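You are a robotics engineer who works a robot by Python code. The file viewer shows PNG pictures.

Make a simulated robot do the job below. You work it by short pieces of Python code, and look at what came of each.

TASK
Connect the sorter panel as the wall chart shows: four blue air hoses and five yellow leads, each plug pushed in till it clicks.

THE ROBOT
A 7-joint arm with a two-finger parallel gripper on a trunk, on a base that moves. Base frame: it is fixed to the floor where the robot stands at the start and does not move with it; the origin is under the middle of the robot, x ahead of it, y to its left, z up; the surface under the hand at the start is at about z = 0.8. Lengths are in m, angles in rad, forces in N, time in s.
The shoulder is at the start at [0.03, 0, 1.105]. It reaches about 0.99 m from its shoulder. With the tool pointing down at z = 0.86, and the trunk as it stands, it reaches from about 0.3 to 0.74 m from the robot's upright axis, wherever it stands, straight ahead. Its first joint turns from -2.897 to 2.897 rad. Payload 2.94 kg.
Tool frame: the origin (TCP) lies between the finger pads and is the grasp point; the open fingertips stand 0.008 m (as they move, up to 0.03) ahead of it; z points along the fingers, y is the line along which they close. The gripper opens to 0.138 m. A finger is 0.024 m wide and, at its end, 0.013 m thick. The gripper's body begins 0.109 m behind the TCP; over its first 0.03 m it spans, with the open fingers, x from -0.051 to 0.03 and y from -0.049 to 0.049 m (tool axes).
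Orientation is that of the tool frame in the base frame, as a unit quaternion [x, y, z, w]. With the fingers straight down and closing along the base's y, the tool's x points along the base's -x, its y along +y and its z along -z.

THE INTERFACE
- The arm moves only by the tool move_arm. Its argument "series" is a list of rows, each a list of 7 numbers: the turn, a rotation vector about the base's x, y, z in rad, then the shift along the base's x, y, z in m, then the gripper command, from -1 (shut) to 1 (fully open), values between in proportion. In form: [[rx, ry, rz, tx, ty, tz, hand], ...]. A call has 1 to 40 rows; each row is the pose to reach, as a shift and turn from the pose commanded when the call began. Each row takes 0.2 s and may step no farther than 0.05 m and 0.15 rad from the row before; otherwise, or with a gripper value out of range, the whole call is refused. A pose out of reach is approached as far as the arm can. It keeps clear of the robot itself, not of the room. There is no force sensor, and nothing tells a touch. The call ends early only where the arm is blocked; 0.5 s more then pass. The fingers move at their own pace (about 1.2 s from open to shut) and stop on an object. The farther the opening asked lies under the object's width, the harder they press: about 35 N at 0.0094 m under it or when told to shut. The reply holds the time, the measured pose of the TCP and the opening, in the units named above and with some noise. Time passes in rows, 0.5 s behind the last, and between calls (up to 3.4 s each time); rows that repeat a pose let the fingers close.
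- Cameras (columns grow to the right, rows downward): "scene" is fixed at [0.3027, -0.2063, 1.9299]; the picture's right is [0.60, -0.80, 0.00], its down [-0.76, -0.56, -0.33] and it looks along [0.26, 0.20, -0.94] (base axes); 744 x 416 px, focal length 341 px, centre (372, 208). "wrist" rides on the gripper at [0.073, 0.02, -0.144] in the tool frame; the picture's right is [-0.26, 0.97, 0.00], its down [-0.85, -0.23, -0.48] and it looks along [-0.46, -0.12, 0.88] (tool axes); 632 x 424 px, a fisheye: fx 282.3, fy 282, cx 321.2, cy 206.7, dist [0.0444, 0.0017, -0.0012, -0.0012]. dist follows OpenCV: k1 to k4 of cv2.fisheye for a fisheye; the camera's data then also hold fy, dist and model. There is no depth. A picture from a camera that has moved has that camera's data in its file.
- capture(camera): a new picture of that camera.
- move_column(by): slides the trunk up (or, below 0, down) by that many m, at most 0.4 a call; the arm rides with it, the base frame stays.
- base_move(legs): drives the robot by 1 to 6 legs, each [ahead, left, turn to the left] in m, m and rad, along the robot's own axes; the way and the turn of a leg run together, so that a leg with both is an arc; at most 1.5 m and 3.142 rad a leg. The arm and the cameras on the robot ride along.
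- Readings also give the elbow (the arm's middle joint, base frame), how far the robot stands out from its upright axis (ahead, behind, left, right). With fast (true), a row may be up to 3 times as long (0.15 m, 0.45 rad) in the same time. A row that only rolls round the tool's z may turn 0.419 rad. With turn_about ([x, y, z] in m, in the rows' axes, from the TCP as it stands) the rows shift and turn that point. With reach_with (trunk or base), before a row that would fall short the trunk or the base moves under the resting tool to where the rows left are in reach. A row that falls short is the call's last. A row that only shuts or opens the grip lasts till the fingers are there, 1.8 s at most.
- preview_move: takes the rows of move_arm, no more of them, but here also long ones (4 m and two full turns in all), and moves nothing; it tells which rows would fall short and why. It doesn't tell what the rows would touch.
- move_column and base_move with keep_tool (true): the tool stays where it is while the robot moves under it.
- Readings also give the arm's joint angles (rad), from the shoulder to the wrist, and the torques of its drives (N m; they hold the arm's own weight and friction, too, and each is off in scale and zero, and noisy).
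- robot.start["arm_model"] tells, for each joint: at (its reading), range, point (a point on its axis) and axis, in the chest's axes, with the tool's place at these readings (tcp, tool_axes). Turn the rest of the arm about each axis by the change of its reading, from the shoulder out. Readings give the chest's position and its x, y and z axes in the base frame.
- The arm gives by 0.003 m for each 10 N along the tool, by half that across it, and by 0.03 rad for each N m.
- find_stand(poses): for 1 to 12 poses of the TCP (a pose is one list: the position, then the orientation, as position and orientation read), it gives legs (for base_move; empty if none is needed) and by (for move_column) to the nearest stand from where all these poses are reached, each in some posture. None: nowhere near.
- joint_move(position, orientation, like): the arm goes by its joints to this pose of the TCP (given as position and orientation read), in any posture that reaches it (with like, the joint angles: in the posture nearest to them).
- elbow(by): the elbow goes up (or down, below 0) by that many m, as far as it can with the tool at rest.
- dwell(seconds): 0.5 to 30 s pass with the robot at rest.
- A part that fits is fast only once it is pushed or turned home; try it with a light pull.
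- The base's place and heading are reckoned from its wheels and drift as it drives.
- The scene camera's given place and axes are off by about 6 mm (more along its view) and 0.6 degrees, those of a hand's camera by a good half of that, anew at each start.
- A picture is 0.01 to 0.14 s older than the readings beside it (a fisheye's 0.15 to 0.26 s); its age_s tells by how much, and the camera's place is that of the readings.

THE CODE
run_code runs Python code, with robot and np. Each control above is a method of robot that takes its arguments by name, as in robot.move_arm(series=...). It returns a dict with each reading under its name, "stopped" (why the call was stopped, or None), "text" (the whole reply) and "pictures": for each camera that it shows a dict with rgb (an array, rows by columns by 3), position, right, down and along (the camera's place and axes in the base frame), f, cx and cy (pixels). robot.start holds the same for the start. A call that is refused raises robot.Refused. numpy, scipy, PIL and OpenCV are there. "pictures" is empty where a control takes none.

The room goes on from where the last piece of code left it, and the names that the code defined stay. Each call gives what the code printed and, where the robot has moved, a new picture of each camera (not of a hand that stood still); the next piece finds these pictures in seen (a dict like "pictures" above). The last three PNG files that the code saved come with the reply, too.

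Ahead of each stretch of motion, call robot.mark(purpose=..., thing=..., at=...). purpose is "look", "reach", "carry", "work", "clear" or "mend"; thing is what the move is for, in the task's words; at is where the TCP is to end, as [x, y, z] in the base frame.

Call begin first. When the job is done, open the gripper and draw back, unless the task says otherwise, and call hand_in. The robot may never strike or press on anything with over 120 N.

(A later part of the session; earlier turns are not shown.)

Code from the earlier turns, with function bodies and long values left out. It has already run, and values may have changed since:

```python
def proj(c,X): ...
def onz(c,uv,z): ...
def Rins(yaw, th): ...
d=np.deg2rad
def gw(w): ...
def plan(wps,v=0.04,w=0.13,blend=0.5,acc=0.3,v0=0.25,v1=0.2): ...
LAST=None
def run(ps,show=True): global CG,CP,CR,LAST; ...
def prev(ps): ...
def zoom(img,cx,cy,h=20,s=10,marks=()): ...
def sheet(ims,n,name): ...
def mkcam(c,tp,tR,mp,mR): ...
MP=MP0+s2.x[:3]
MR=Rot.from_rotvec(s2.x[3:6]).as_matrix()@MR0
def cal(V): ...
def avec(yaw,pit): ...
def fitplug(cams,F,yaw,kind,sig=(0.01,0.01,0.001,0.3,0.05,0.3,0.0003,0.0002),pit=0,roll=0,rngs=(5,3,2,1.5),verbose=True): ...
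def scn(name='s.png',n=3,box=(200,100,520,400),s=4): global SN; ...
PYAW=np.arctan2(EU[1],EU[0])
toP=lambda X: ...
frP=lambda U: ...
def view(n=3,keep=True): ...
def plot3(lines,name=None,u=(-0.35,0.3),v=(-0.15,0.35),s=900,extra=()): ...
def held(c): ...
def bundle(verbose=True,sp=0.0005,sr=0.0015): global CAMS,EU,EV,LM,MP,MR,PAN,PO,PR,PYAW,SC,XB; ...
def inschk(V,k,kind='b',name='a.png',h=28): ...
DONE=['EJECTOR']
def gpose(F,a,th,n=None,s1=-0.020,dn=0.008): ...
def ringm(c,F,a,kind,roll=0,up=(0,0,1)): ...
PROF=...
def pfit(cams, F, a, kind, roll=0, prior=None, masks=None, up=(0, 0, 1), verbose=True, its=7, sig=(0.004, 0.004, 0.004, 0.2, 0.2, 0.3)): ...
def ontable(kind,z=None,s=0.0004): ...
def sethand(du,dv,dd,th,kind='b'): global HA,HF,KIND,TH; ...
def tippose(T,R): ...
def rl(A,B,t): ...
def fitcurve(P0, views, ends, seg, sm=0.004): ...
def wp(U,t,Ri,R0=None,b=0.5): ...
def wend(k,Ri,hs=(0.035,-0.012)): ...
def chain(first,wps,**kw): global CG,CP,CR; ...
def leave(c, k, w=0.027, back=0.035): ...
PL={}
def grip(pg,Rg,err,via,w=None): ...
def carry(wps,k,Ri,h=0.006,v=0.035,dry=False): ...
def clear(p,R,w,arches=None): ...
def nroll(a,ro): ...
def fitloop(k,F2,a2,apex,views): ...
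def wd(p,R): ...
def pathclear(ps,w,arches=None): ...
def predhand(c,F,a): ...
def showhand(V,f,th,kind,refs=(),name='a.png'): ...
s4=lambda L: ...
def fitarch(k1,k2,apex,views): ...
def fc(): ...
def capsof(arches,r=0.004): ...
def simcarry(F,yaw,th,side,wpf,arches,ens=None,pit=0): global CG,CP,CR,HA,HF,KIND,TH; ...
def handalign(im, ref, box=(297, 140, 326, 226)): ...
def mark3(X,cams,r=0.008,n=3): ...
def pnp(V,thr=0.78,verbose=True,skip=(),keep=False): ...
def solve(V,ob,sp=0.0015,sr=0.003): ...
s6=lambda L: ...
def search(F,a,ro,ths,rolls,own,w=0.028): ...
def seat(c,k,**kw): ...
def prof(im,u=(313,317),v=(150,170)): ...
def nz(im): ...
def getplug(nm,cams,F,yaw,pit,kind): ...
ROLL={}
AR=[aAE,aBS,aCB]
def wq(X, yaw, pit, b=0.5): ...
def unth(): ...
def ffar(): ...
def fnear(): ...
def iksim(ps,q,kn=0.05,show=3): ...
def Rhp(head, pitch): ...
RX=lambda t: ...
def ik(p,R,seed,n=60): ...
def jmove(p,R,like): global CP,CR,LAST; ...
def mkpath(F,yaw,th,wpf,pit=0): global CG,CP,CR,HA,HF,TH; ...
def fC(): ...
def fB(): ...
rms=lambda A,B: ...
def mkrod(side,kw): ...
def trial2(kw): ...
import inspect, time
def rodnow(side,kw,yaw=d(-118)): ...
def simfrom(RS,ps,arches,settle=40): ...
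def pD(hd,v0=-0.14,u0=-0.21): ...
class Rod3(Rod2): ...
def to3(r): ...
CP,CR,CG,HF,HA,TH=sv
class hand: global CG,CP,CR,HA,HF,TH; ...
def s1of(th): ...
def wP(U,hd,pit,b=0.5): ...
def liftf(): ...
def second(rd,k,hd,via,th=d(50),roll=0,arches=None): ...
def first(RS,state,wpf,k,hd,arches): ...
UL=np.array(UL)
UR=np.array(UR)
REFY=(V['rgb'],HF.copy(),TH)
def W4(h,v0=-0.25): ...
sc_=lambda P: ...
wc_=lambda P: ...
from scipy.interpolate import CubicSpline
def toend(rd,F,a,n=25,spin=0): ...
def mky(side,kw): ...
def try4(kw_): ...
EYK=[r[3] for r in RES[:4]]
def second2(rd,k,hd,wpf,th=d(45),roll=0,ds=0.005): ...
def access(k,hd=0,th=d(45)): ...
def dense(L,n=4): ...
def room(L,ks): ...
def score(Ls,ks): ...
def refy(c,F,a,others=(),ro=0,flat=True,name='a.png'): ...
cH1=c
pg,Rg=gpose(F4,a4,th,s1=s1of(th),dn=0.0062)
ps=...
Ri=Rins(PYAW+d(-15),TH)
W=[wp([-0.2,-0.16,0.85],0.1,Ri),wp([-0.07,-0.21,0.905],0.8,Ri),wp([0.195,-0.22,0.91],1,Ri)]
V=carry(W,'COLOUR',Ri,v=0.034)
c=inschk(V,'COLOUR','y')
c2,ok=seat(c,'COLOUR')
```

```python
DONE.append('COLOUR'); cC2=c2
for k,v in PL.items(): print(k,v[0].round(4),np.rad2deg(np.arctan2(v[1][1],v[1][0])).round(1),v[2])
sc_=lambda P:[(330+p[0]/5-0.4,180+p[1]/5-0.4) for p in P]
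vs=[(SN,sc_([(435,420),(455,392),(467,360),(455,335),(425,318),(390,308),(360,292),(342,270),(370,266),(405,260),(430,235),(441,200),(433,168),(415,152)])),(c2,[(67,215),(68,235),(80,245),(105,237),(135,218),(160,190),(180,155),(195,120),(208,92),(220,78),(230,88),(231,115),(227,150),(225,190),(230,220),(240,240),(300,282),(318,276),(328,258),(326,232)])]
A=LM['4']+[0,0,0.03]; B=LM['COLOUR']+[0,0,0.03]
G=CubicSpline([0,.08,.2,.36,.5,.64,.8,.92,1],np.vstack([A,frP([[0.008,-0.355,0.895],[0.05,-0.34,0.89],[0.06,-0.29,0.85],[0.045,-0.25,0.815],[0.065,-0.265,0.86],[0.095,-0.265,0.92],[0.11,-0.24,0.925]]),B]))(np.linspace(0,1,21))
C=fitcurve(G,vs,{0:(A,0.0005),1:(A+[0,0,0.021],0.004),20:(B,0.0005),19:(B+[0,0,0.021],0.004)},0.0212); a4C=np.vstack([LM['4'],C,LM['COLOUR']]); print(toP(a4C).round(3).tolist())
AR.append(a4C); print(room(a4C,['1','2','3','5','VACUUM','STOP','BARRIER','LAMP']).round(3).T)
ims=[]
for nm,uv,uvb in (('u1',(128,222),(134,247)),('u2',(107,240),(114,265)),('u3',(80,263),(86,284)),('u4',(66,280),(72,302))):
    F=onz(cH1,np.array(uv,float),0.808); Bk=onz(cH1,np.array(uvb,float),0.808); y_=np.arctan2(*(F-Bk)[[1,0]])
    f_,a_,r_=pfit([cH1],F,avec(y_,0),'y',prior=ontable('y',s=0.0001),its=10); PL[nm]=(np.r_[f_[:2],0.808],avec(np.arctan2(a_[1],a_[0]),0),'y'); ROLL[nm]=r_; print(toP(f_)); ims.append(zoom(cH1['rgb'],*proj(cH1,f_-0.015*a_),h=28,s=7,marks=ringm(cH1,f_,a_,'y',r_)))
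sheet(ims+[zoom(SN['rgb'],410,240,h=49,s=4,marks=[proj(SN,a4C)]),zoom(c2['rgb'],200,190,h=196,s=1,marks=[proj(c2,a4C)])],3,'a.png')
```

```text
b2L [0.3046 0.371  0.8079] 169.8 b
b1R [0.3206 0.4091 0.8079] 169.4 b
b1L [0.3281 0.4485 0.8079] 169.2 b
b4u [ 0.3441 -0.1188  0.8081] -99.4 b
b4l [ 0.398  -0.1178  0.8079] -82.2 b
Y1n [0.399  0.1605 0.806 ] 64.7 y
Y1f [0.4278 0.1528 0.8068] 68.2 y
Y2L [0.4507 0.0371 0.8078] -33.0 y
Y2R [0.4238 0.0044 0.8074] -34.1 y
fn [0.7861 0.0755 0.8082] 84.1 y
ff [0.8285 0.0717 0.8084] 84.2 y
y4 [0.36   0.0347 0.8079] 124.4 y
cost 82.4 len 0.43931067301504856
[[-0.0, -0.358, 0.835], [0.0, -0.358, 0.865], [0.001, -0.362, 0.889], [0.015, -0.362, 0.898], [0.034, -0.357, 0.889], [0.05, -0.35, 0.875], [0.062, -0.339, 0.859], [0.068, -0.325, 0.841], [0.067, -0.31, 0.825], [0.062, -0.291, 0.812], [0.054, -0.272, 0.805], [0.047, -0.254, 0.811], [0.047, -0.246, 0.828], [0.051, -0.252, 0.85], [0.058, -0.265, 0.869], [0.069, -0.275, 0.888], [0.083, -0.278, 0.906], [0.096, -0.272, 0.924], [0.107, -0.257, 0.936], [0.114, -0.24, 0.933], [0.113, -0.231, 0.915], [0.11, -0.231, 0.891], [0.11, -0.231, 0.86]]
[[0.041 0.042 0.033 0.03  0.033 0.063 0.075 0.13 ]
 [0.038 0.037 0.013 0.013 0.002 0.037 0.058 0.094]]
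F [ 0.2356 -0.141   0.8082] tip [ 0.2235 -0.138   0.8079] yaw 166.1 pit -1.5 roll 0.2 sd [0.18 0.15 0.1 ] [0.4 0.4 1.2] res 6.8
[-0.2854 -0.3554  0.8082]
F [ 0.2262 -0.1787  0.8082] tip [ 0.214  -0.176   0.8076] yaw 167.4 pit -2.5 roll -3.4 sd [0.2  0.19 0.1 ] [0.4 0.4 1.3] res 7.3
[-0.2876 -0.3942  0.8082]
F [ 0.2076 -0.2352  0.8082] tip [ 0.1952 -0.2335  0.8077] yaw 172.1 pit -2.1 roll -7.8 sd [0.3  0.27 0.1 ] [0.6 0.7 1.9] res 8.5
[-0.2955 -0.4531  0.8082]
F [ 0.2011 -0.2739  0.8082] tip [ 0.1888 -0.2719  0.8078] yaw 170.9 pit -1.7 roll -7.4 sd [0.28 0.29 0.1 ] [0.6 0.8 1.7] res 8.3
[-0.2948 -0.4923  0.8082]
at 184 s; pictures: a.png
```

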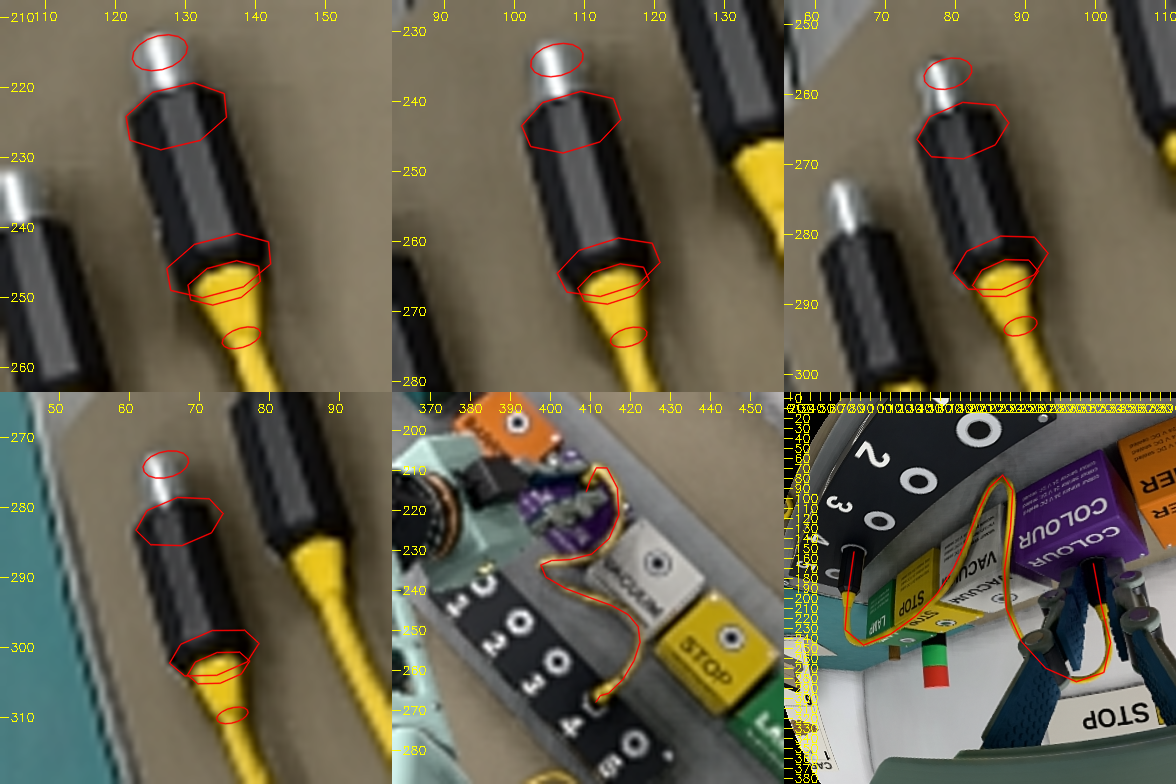

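```python
def obst(arches): 
    C,R=capsof(arches,0.004); return C,R
def first2(F,a,side,k,hd,wpf,arches,th=d(45),ens=None,ds=0.006):
    p,R=gpose(F,a,th,s1=s1of(th),dn=0.0062); out=[]
    with hand(p,R,F,th):
        Ri=Rins(PYAW+d(hd),th); ps=[(CP,CR,-1)]+plan(wpf(Ri)+wend(k,Ri),v=0.04)
        for kw_ in (ens or EYK):
            rd=mky(side,kw_); rd.caps,rd.capr=obst(arches); rd.drive(ps,HF,HA,settle=20,ds=ds); out.append(rd)
    return out
YA=[a4C]; KS=['1','2','3','VACUUM','BARRIER','LAMP']; t0=time.time(); ims=[]
PK=dict(u=(-0.33,0.2),v=(-0.58,-0.2),s=800)
def top(lines,extra=(),**k): 
    k=dict(PK,**k); return plot3(lines,extra=list(extra)+YA,**k)[:int((k['u'][1]-k['u'][0])*k['s']),:int((k['v'][1]-k['v'][0]+0.18)*k['s'])]
for nm,side,k1,k2 in (('u3',-1,'5','STOP'),('u3',-1,'STOP','5'),('u2',1,'5','STOP'),('u1',-1,'5','STOP')):
    F,a,_=PL[nm]; U=toP(F)
    A1=first2(F,a,side,k1,-10,lambda Ri:[wp(U+[-0.005,0,0.05],0.1,Ri),wp([-0.11,-0.42 if nm=='u3' else -0.40,0.90],0.85,Ri)],YA); ims.append(top([r.line() for r in A1],[UL,UR]))
    for via in (([-0.08,-0.46,0.90],[0.06,-0.45,0.905]),([-0.08,-0.45,0.91],[0.19,-0.41,0.915])):
        if k2=='5': via=(via[0],) if via[1][0]<0.1 else ([-0.08,-0.49,0.90],[0.05,-0.48,0.90])
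        A2=[second2(r,k2,0,lambda Ri:[wp(toP(r.free()[0])+[0,0,0.05],0.1,Ri),wp(via[0],0.8,Ri)]+[wp(x,1,Ri) for x in via[1:]],ds=0.006) for r in A1]
        print(nm,k1,via,score([r.line() for r in A2],KS).round(1)); ims.append(top([r.line() for r in A2],[UL,UR]))
print(time.time()-t0); sheet(ims,3,'a.png')
```

```text
u3 5 ([-0.08, -0.46, 0.9], [0.06, -0.45, 0.905]) [0.5 0.  0.1 0.5]
u3 5 ([-0.08, -0.45, 0.91], [0.19, -0.41, 0.915]) [0.9 1.4 1.8 1.9]
u3 STOP ([-0.08, -0.46, 0.9],) [0.8 0.  1.4 2.3]
u3 STOP ([-0.08, -0.49, 0.9], [0.05, -0.48, 0.9]) [1.8 1.5 2.7 2.3]
u2 5 ([-0.08, -0.46, 0.9], [0.06, -0.45, 0.905]) [0. 0. 0. 0.]
u2 5 ([-0.08, -0.45, 0.91], [0.19, -0.41, 0.915]) [0.5 0.  0.  0. ]
u1 5 ([-0.08, -0.46, 0.9], [0.06, -0.45, 0.905]) [0. 0. 0. 0.]
u1 5 ([-0.08, -0.45, 0.91], [0.19, -0.41, 0.915]) [0. 0. 0. 0.]
86.82115364074707
at 184 s; pictures: a.png
```

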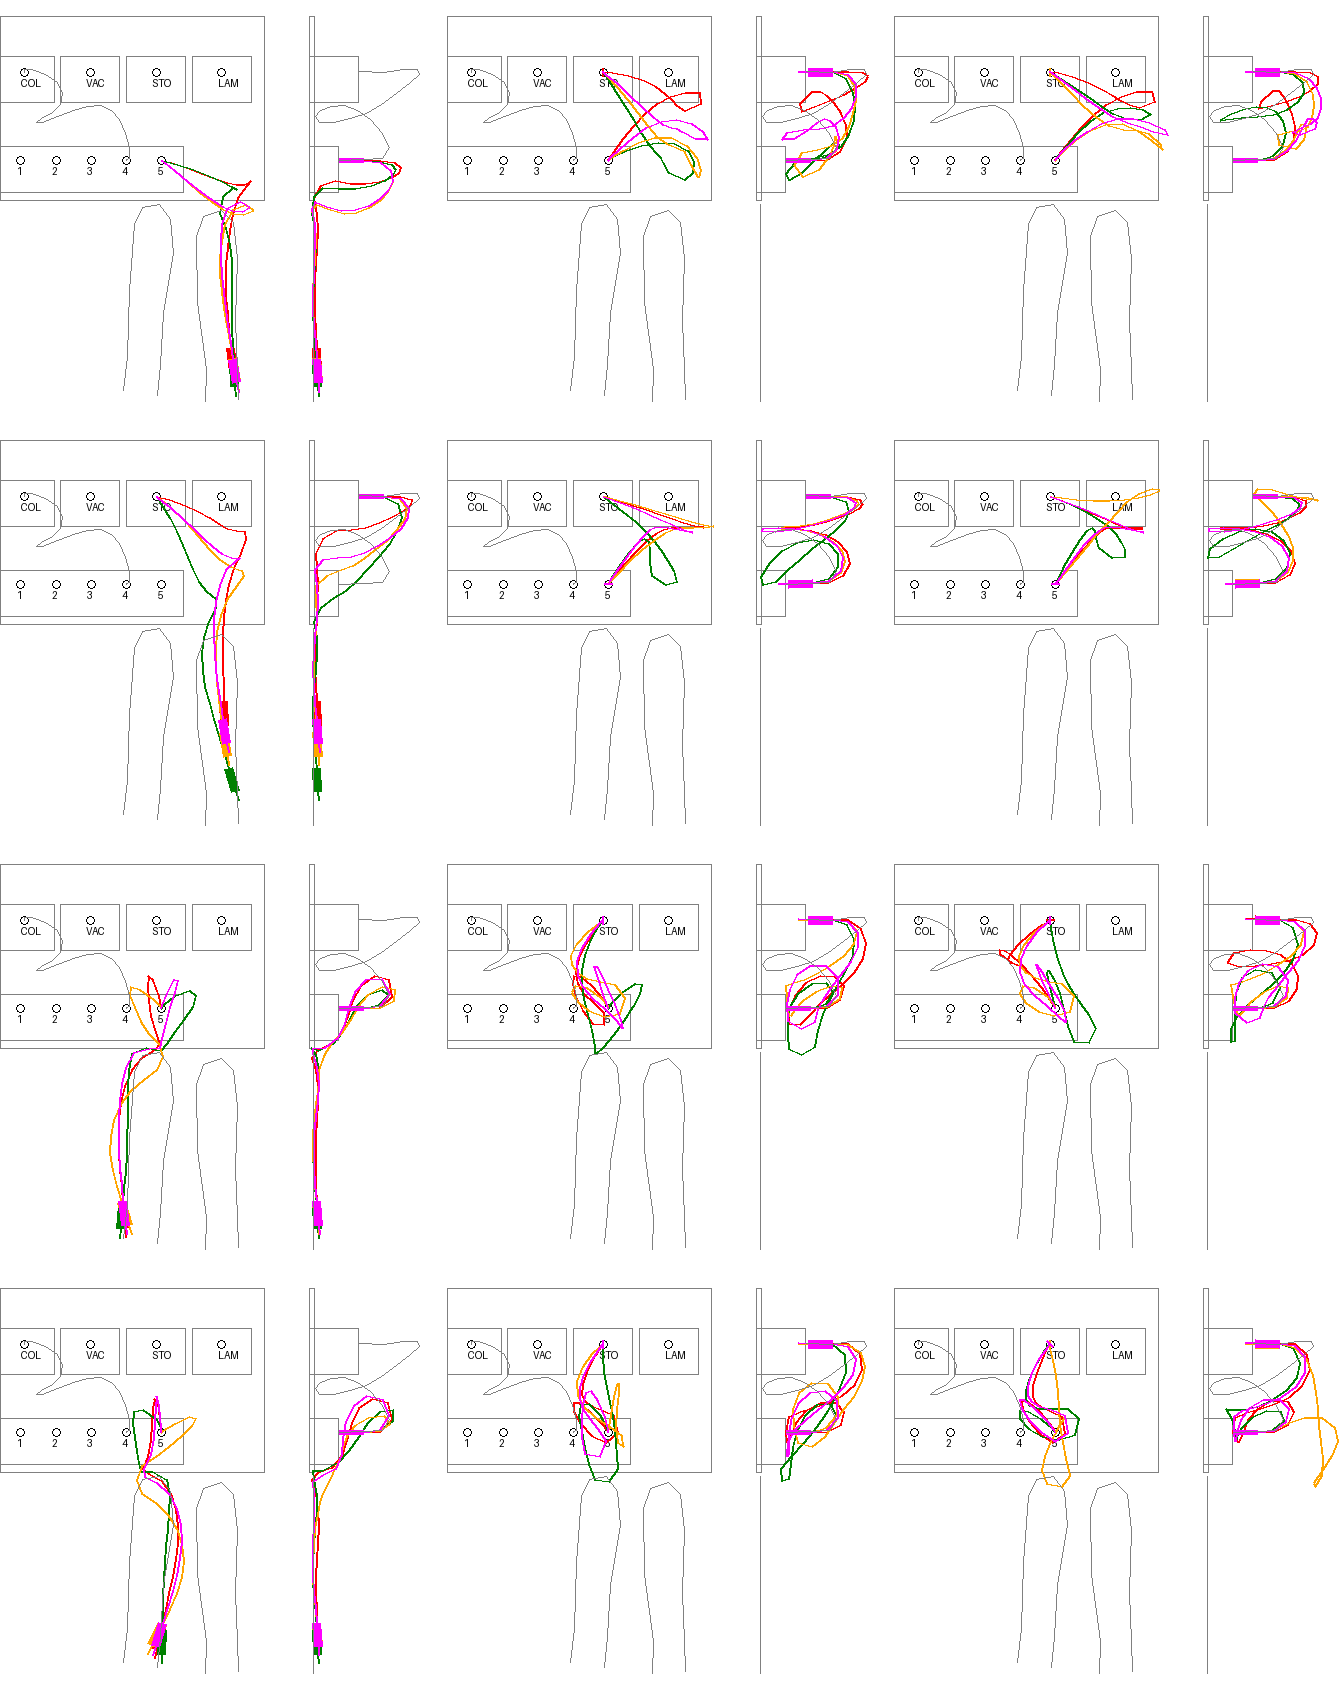

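```python
def topick(c2,k,F,a,mids,th=d(45),roll=0,w=0.028,back=0.06,dn=0.0062,up=0.025,bk=0.025,go=False,thing='yellow lead, first plug',extra=(),wr=0.027):
    global pg,Rg
    pg,Rg=gpose(F,a,th,nroll(a,d(roll)),s1=s1of(th),dn=dn); p0=CP+[0,0,(c2['tp']-CP)[2]]; R0=CR.copy(); g=gw(wr); g2=gw(w)
    pre=pg+[0,0,up]-bk*Rg[:,2]
    w_=[(p0-back*R0[:,2]+[0,0,0.003],R0,g)]+[(frP(U),rl(R0,Rg,t),g2) for U,t in mids]+[(pre,Rg,g2)]
    ps=chain([(p0,R0,g)],w_,v=0.045,w=0.14); print(len(ps),prev(ps)); pathclear(ps[2:],w,AR+list(extra)); print('grip',clear(pg,Rg,w,AR+list(extra)))
    if not go: iksim(ps+[(pg,Rg,0)],LAST['joint angles'],kn=0,show=3); return ps
    leave(c2,k,w=wr,back=back); robot.mark(purpose='reach',thing=thing,at=pg.tolist()); run(plan(w_,v=0.045,w=0.14)); return view()
F,a,_=PL['u3']; ps=topick(cC2,'COLOUR',F,a,[([-0.10,-0.32,0.98],0.45)],w=0.027)
```

```text
16 every row is in reach
min clear [finger-box, body-box, plugs, cables] [ 44.9 115.7  41.3  30.8] at [13 13  0  0] of 14 max reach 0.498
grip [  2.2  73.  105.7 100. ]
[[-2.32 -0.92 -2.1   2.08 -2.13  0.97  2.01  0.  ]
 [-2.08 -0.69 -1.9   2.19 -1.64  0.82  1.64  0.  ]
 [-1.78 -0.75 -1.69  2.11 -1.06  1.04  0.95  0.  ]
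 [-1.75 -0.88 -1.77  1.99 -0.89  1.36  0.62  0.  ]
 [-1.81 -1.04 -1.98  1.86 -0.88  1.63  0.42  0.  ]
 [-1.84 -1.13 -2.1   1.79 -0.91  1.74  0.33  0.  ]]
[-1.83 -1.19 -2.16  1.83 -0.97  1.67  0.36  0.  ]
at 184 s; pictures: scene, wrist
```

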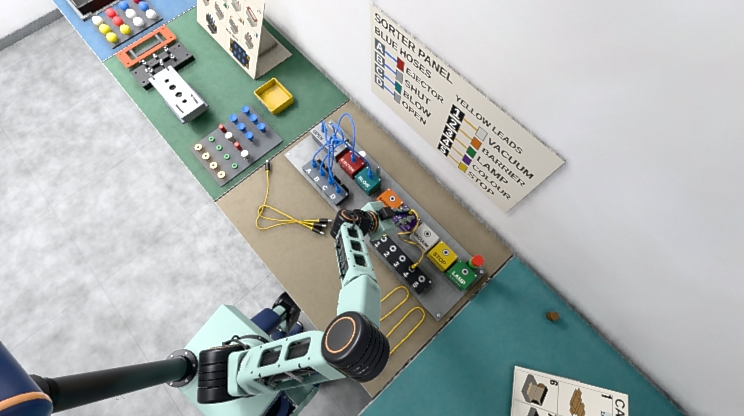

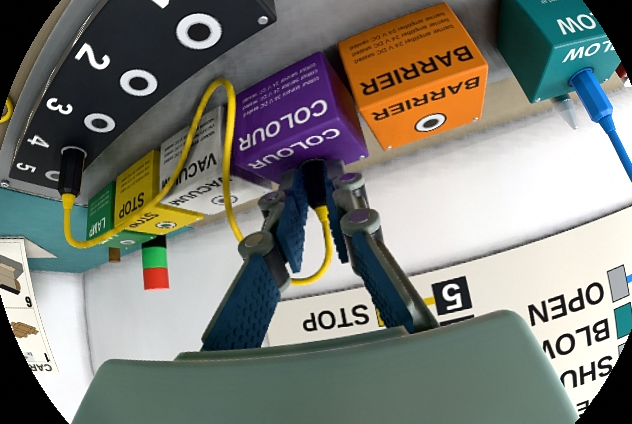

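```python
V=topick(cC2,'COLOUR',F,a,[([-0.10,-0.32,0.98],0.45)],w=0.027,go=True)
def relcam(V):
    # camera placed by the commanded pose (steadier than the readings when no socket is in view)
    return mkcam(V,V['cp']+0.3*(cal(V)['tp']-V['cp']),rl(V['cR'],cal(V)['tR'],0.3),MP,MR)
c=relcam(V); print((cal(V)['tp']-CP)*1e3)
def refy(c,F,a,others=(),ro=0,name='a.png',flat=True):
    x=fitplug([c],F,np.arctan2(a[1],a[0]),'y',pit=np.arcsin(a[2]),roll=ro,sig=(0.008,0.008,0.0001 if flat else 0.003,0.15,0.01 if flat else 0.1,0.2,0.0001,0.0001),verbose=False)
    o=pfit([c]+list(others),x[:3],avec(x[3],x[4]),'y',roll=ro,prior=ontable('y',s=0.0001),its=10)
    sheet([zoom(q['rgb'],*proj(q,o[0]-0.015*o[1]),h=48 if 'dist' in q else 16,s=7 if 'dist' in q else 21,marks=ringm(q,o[0],o[1],'y',o[2])) for q in [c]+list(others)],1+len(others),name); return o
o=refy(c,F,a); print((o[0]-F)*1e3)
```

```text
16 every row is in reach
min clear [finger-box, body-box, plugs, cables] [ 44.9 115.7  41.3  30.8] at [13 13  0  0] of 14 max reach 0.498
grip [  2.2  73.  105.7 100. ]
rows 16 t 189.1 stopped None pos [0.2582, -0.2415, 0.8731] err mm [ 1.1  0.6 -0.2] rot mrad [1.4 0.1 4.5] w 0.0267
   q [-1.845, -1.126, -2.107, 1.787, -0.902, 1.738, 0.323] tau [1.23, 18.27, 5.72, -0.56, 0.42, 1.29, 0.21]
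[ 0.8724 -0.9195  0.712 ]
F [ 0.2075 -0.2317  0.811 ] tip [ 0.1952 -0.23    0.8122] yaw 172.1 pit 5.7 roll -19.9 sd [0.14 0.1  0.46] [1.  0.3 0.8] res 5.2
[-0.0316  3.4812  2.9568]
at 189 s; pictures: scene, wrist, a.png
```

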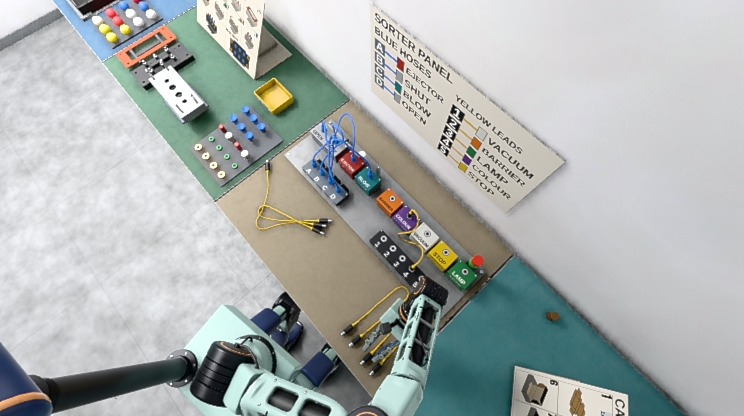

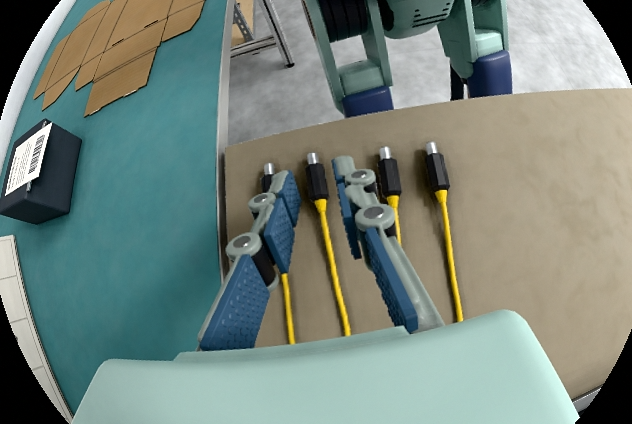

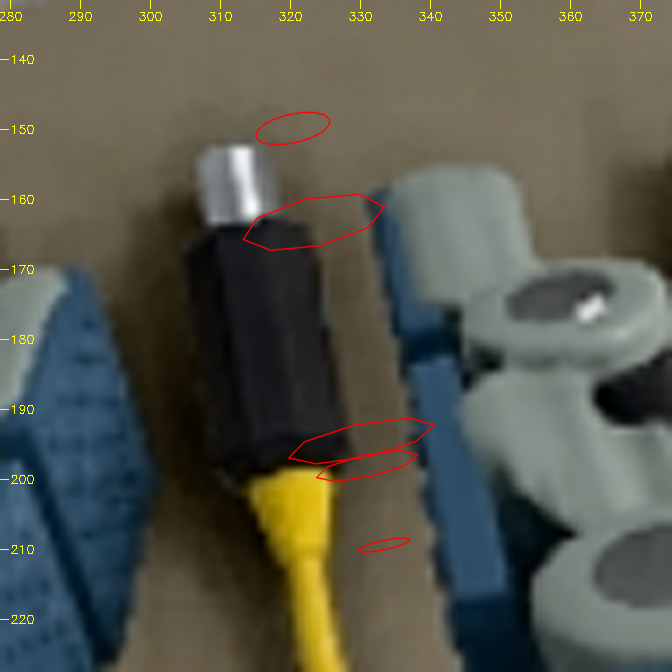

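```python
def refy2(c,tipuv,neckuv,others=(),name='a.png',z=(0.808,0.808),ro=0):
    T=onz(c,np.array(tipuv,float),z[0]); N=onz(c,np.array(neckuv,float),z[1]); a=(T-N)/np.linalg.norm(T-N); F=(T-0.0125*a+N+0.04*a)/2; print('len %.4f'%np.linalg.norm(T-N))
    o=pfit([c]+list(others),F,a,'y',roll=ro,prior=ontable('y',s=0.0001),its=10)
    sheet([zoom(q['rgb'],*proj(q,o[0]-0.015*o[1]),h=48 if 'dist' in q else 16,s=7 if 'dist' in q else 21,marks=ringm(q,o[0],o[1],'y',o[2])) for q in [c]+list(others)],1+len(others),name); return o
o=refy2(c,(311.5,154.5),(322,211)); print((o[0]-F)*1e3); cU=c
for nm,t,n in (('u1',(431,145),(444,206)),('u2',(385,149),(395,209))):
    T=onz(c,np.array(t,float),0.808); N=onz(c,np.array(n,float),0.808); a_=(T-N)/np.linalg.norm(T-N); f_,a_,r_=pfit([c],T-0.0125*a_,a_,'y',prior=ontable('y',s=0.0001),its=10); print((f_-PL[nm][0])*1e3); PL[nm]=(np.r_[f_[:2],0.808],avec(np.arctan2(a_[1],a_[0]),0),'y')
```

```text
len 0.0517
F [ 0.2068 -0.2408  0.8082] tip [ 0.1944 -0.2392  0.8075] yaw 172.8 pit -3.1 roll -0.4 sd [0.11 0.08 0.1 ] [0.4 0.2 1.1] res 4.0
[-0.8063 -5.5362  0.1922]
F [ 0.2356 -0.1445  0.8082] tip [ 0.2235 -0.1412  0.8074] yaw 164.6 pit -3.5 roll 7.8 sd [0.09 0.08 0.1 ] [0.4 0.2 0.5] res 4.5
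[-0.0402 -3.5182  0.1684]
F [ 0.2254 -0.183   0.8082] tip [ 0.2134 -0.1798  0.8075] yaw 165.3 pit -3.2 roll 9.0 sd [0.07 0.06 0.1 ] [0.3 0.1 0.5] res 3.6
[-0.7943 -4.2697  0.1963]
at 189 s; pictures: a.png
```

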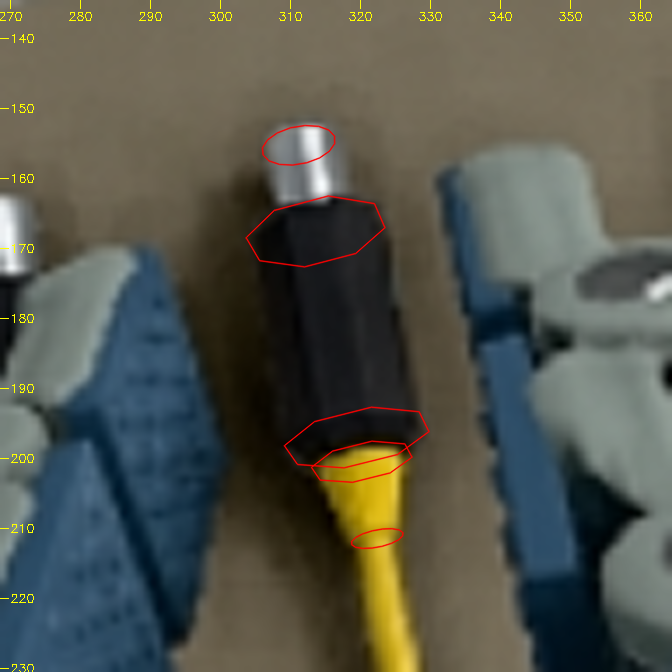

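```python
def flatgrip(o,c,th=d(45),w=0.027,dy=0.0,dn=0.0062,roll=0):
    global pg,Rg
    a=avec(np.arctan2(o[1][1],o[1][0]),0); F=np.r_[o[0][:2],0.808]; pg,Rg=gpose(F,a,th,nroll(a,d(roll)),s1=s1of(th),dn=dn); pg=pg+dy*Rg[:,1]; print(clear(pg,Rg,w))
    V=grip(pg,Rg,0.6*(c['tp']-CP),np.array([0,0,0.015])-0.008*Rg[:,2],w); c=pnp(V)
    if 'ob' not in c or len(c['ob'])<3: c=relcam(V)
    f,th_=predhand(c,F,a); showhand(V,f,th_,'y',[REFY],name='a.png'); return V,c
V,c=flatgrip(o,c,dy=0.0004)
```

```text
[  2.2  73.  106.8 101.3]
rows 7 t 191.1 stopped None pos [0.2404, -0.2437, 0.8304] err mm [ 1.7  0.6 -0.1] rot mrad [ 3.5 -1.9 -0.7] w 0.0162
   q [-1.833, -1.183, -2.162, 1.826, -0.976, 1.667, 0.339] tau [0.78, 17.57, 5.29, -0.64, 0.51, 1.41, 0.14]
no sockets seen
F in tool [ 0.0072 -0.0009  0.0385] theta 45.0 ay -0.000
du,dv [-0.7 -2. ] dd -2.0
at 191 s; pictures: scene, wrist, a.png
```

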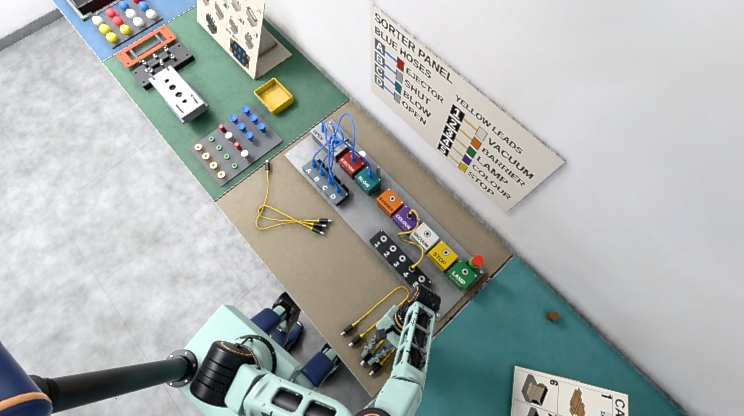

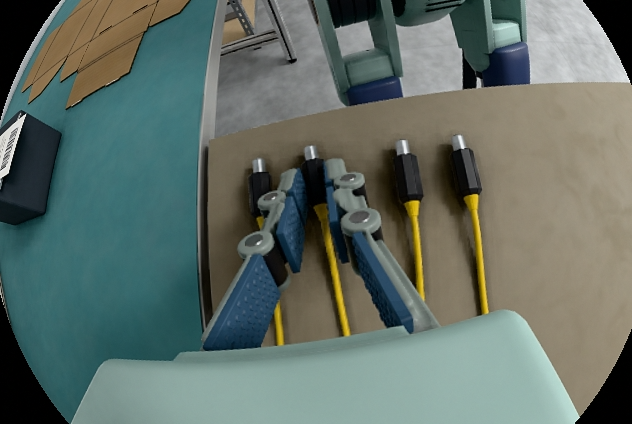

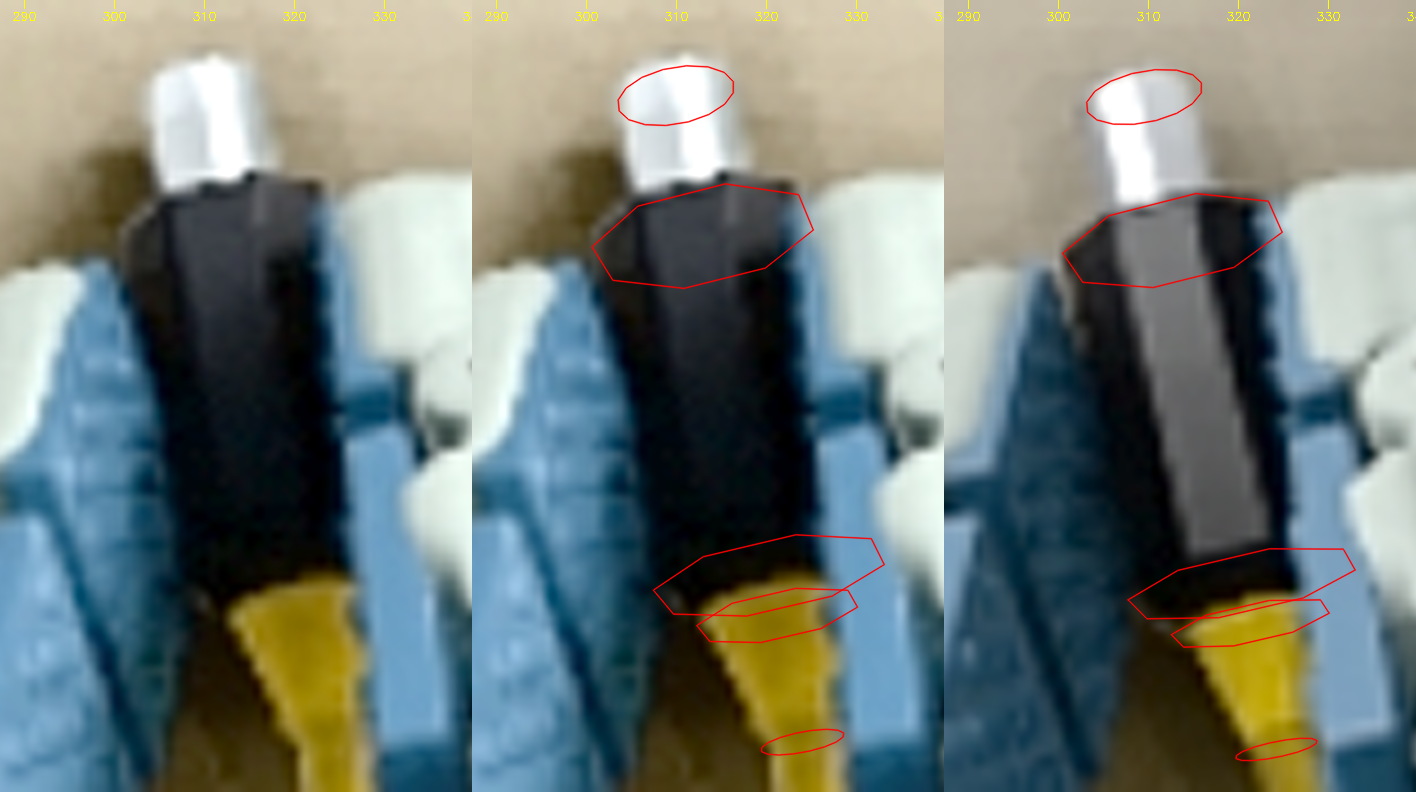

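```python
cU2=c; sethand(-0.85,-3.0,-0.0018,d(45),'y'); U=toP(held(c)[0])
T=onz(c,np.array((258,161.5)),0.808); f_,a_,r_=pfit([c],T-0.0125*PL['u4'][1],PL['u4'][1],'y',prior=ontable('y',s=0.0001),its=10); PL['u4']=(np.r_[f_[:2],0.808],avec(np.arctan2(a_[1],a_[0]),0),'y')
for h in (-25,-15,-5,5,15):
    Ri=Rins(PYAW+d(h),TH); W=[wp(U+[-0.003,0,0.05],0.1,Ri),wp([-0.11,-0.425,0.90],0.85,Ri)]
    ps=carry(W,'5',Ri,dry=True); o=iksim(ps,LAST['joint angles'],kn=0,show=0); print(h,clear(tippose(LM['5']+[0,0,-0.0125],Ri),Ri,0.026),o[-1].round(2),'min|q6|',abs(o[:,5]).min().round(2),'max step',abs(np.diff(o[:,:7],axis=0)).max().round(2),'q4',o[:,3].max().round(2))
```

```text
HF [0.0078 0.     0.0388] tip [0.0166 0.     0.0477]
F [ 0.1999 -0.2798  0.8082] tip [ 0.1876 -0.2774  0.8077] yaw 168.8 pit -2.4 roll 10.1 sd [0.12 0.09 0.1 ] [0.5 0.3 1.1] res 9.4
20 every row is in reach
-25 [  4.7 100.1  -2.8  -2.4] [-1.78 -0.96 -1.99  2.39 -2.34  1.02  2.04  0.  ] min|q6| 0.69 max step 0.3 q4 2.46
20 every row is in reach
-15 [  4.7 101.1   2.1   0.8] [-1.6  -1.08 -1.9   2.4  -2.41  0.92  1.77  0.  ] min|q6| 0.64 max step 0.29 q4 2.45
19 every row is in reach
-5 [  4.7 101.1   6.9   6.6] [-1.46 -1.19 -1.84  2.38 -2.38  0.79  1.45  0.  ] min|q6| 0.61 max step 0.31 q4 2.43
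19 every row is in reach
5 [  4.7 101.1   9.2  13.3] [-1.36 -1.26 -1.81  2.33 -2.24  0.63  1.08  0.  ] min|q6| 0.56 max step 0.27 q4 2.38
20 every row is in reach
15 [  4.7 101.1   8.6  15.3] [-1.32 -1.28 -1.81  2.25 -1.94  0.49  0.62  0.  ] min|q6| 0.49 max step 0.16 q4 2.31
at 191 s; pictures: scene, wrist
```

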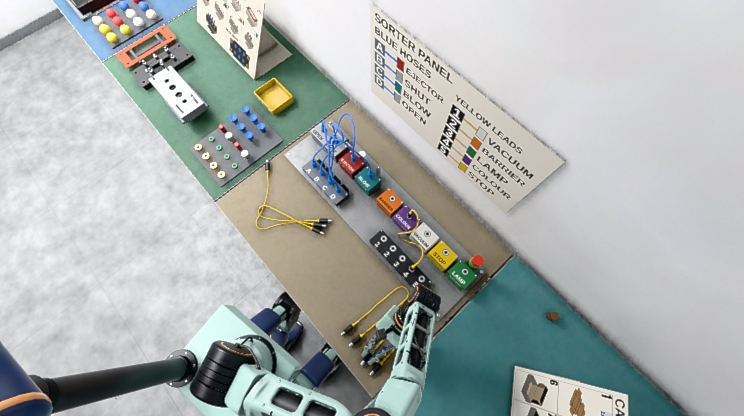

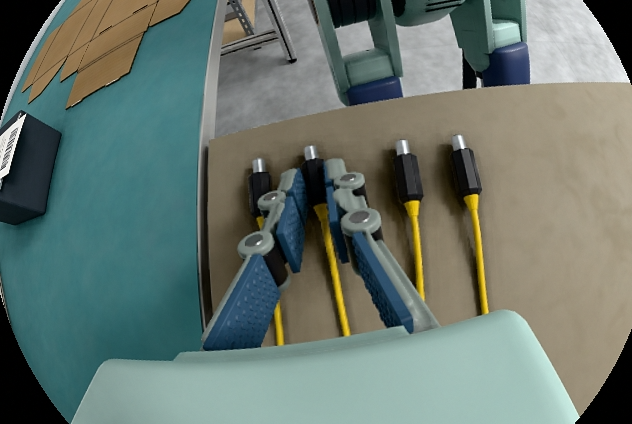

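```python
F,a=held(c); ims=[]
for h,v_ in ((0,-0.425),(0,-0.46)):
    A1=first2(F,a,-1,'5',h,lambda Ri:[wp(U+[-0.003,0,0.05],0.1,Ri),wp([-0.11,v_,0.90],0.85,Ri)],YA); ims.append(top([r.line() for r in A1],[UL,UR]))
    A2=[second2(r,'STOP',5,lambda Ri:[wp(toP(r.free()[0])+[0,0,0.05],0.1,Ri),wp([-0.08,-0.47,0.90],0.8,Ri),wp([0.06,-0.45,0.905],1,Ri)],ds=0.006) for r in A1]
    print(score([r.line() for r in A2],KS).round(1)); ims.append(top([r.line() for r in A2],[UL,UR]))
sheet(ims,4,'a.png')
```

```text
[1.9 0.  0.  0.7]
[2.  0.  0.  0.7]
at 191 s; pictures: a.png
```

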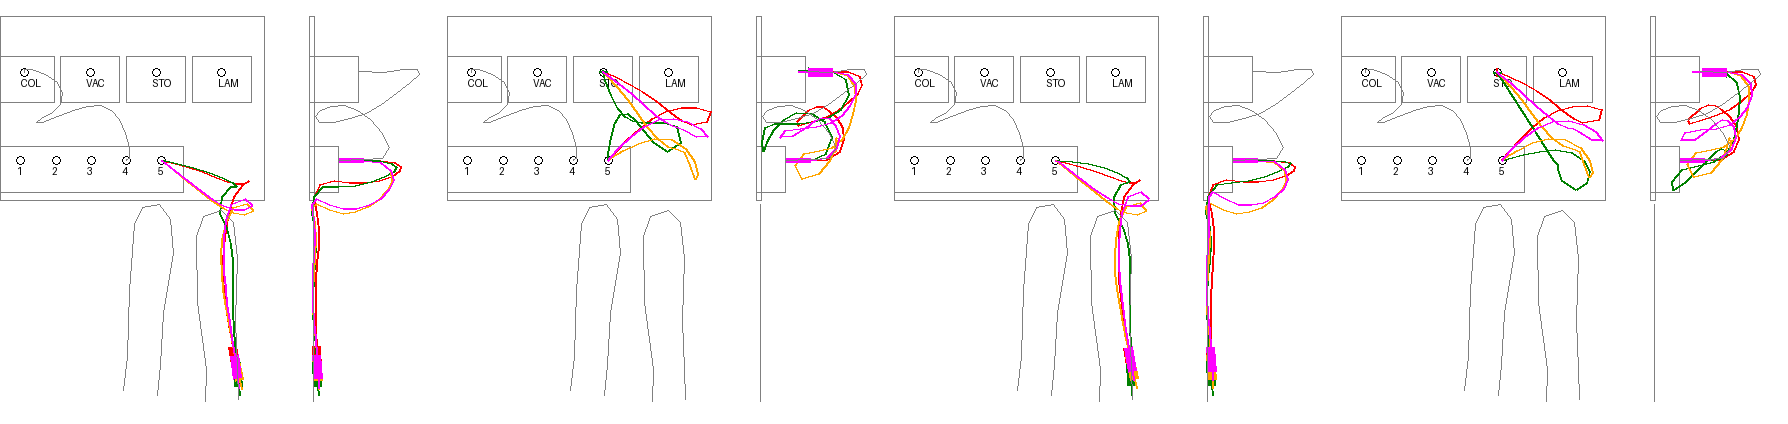

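```python
Ri=Rins(PYAW+d(2),TH); W=[wp(U+[0,0,0.05],0.1,Ri),wp([-0.11,-0.425,0.90],0.85,Ri)]
V=carry(W,'5',Ri,v=0.034); c=inschk(V,'5','y'); scn('s.png',n=2,box=(330,220,490,400),s=6)
```

```text
20 every row is in reach
rows 20 t 195.6 stopped None pos [0.4855, -0.2352, 0.8875] err mm [-0.2  1.1  0.9] rot mrad [3.8 1.4 0.7] w 0.0156
   q [-1.398, -1.196, -1.838, 2.347, -2.304, 0.641, 1.246] tau [0.38, 12.94, 7.02, -0.41, -0.61, -0.24, 0.15]
pnp ['1', '2', '3', "'1", "'2", "'3", "'4", "'5", "'COLOUR"] [ 0.9  0.2  1.6 -0.8  0.6  1.5] rms 0.49 sd [0.31 0.12 0.22]
tip-socket mm [-0.2  0.4  5.8] axis [-0.001  0.002 -1.   ] tcp-cmd [-0.2  0.3 -0.6]
at 196 s; pictures: scene, wrist, a.png, s.png
```

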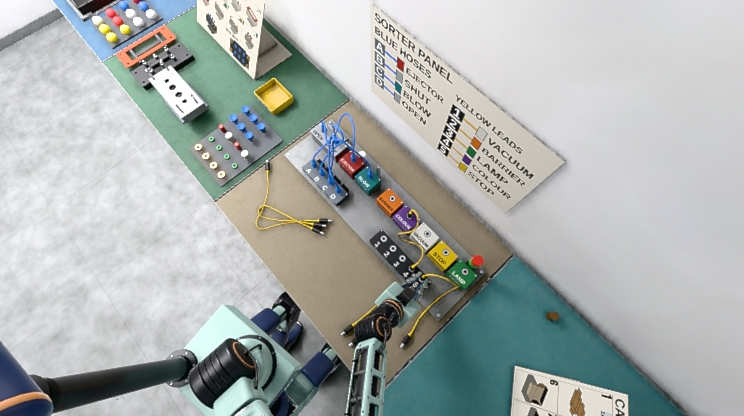

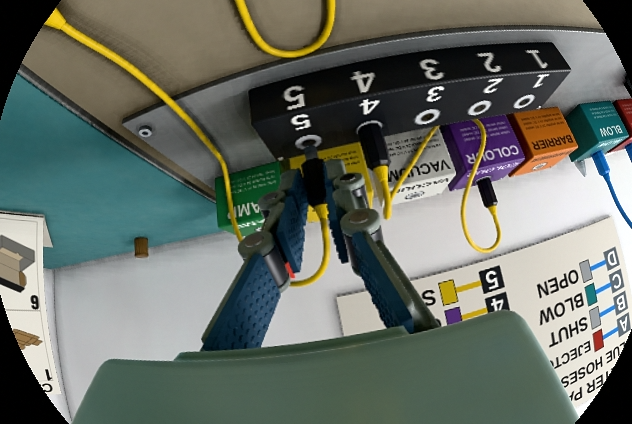

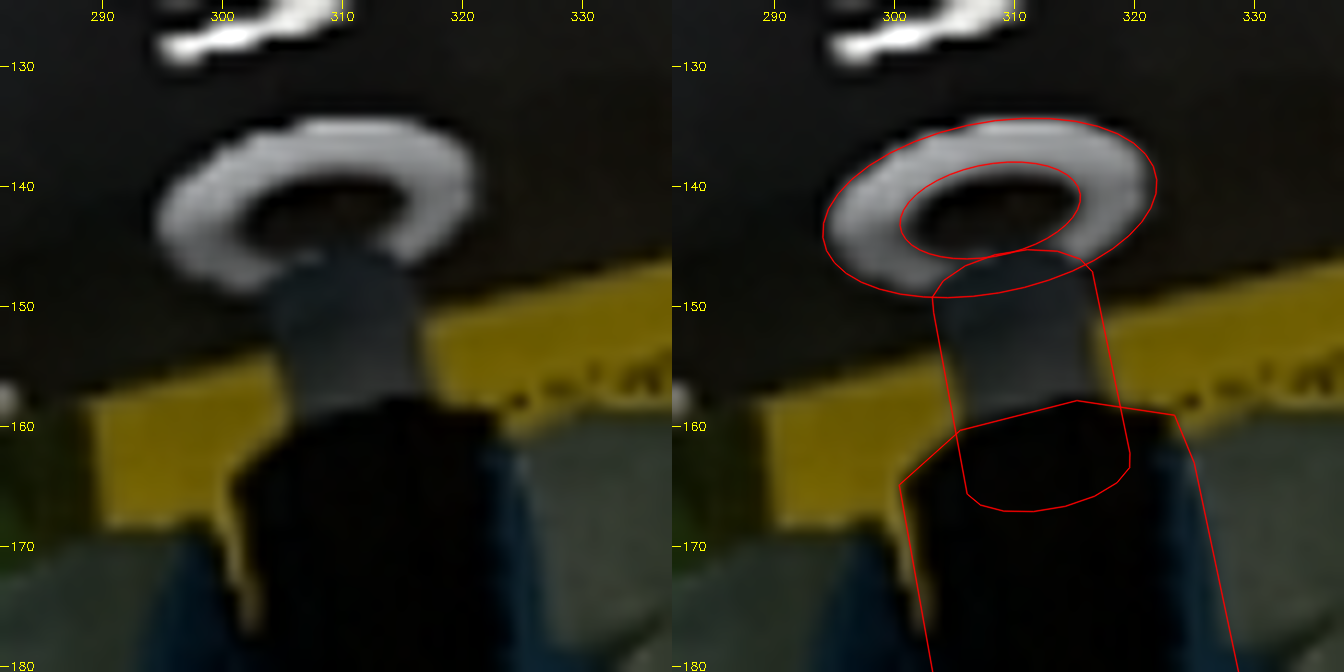

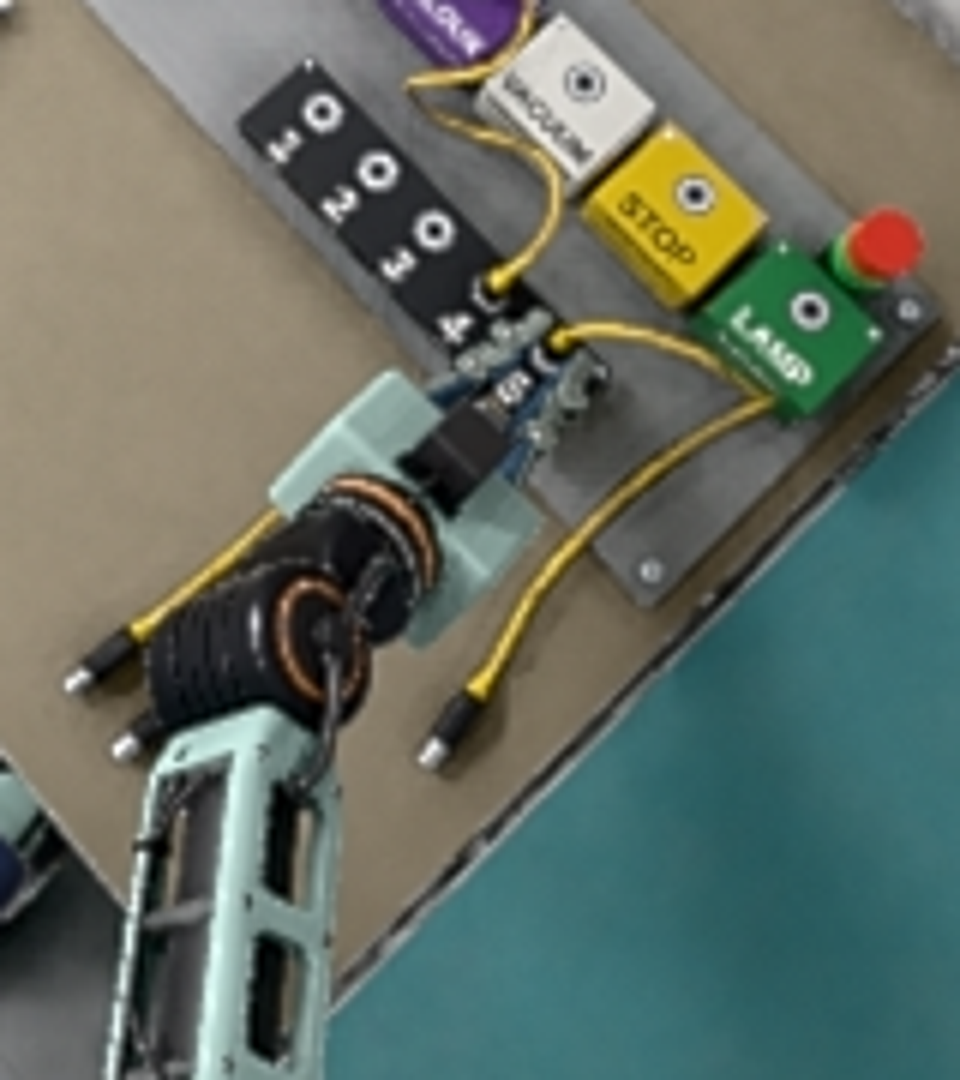

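```python
c2,ok=seat(c,'5'); print(ok); scn('s.png',n=4,box=(380,245,480,360),s=9)
```

```text
off [-0.2  0.4  5.3]
rows 4 t 196.7 stopped None pos [0.4856, -0.2355, 0.8795] err mm [-0.3  1.2  1.7] rot mrad [ 3.6 -1.2  0.7] w 0.0156
   q [-1.403, -1.223, -1.852, 2.346, -2.335, 0.654, 1.25] tau [1.34, 12.76, 6.06, 0.71, -0.36, -0.15, 0.21]
pnp ['1', '2', '3', "'1", "'2", "'3", "'4", "'5", "'COLOUR", "'VACUUM"] [-0.1 -0.3  0.8 -0.5  1.5 -0.2] rms 0.24 sd [0.24 0.1  0.18]
tip-socket mm [-0.6  0.3 -0.6] axis [ 0.001  0.002 -1.   ] tcp-cmd [-0.8  0.7  1.8]
rows 6 t 198.0 stopped None pos [0.486, -0.2354, 0.8699] err mm [-0.4  1.5 13.8] rot mrad [ -5.1 -22.2   2.1] w 0.0156
   q [-1.403, -1.283, -1.883, 2.346, -2.429, 0.672, 1.267] tau [-0.03, 8.7, -4.3, 0.68, 2.17, 1.13, 0.12]
pressed: face-socket mm [-0.6  0.3  0.8] tcp-cmd [-1.8  1.  12.4]
rows 3 t 199.1 stopped None pos [0.4867, -0.2358, 0.8698] err mm [ 0.3  1.1 -2.7] rot mrad [ 2.2  5.2 -0.1] w 0.0156
   q [-1.414, -1.246, -1.873, 2.339, -2.363, 0.663, 1.253] tau [1.47, 15.32, 11.64, -1.18, -1.77, -0.4, 0.2]
pulled: face-socket mm [-0.3  0.1  1.1] tcp-cmd [-0.8  0.6 -3.1]
True
at 199 s; pictures: scene, wrist, e.png, a.png, s.png
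```

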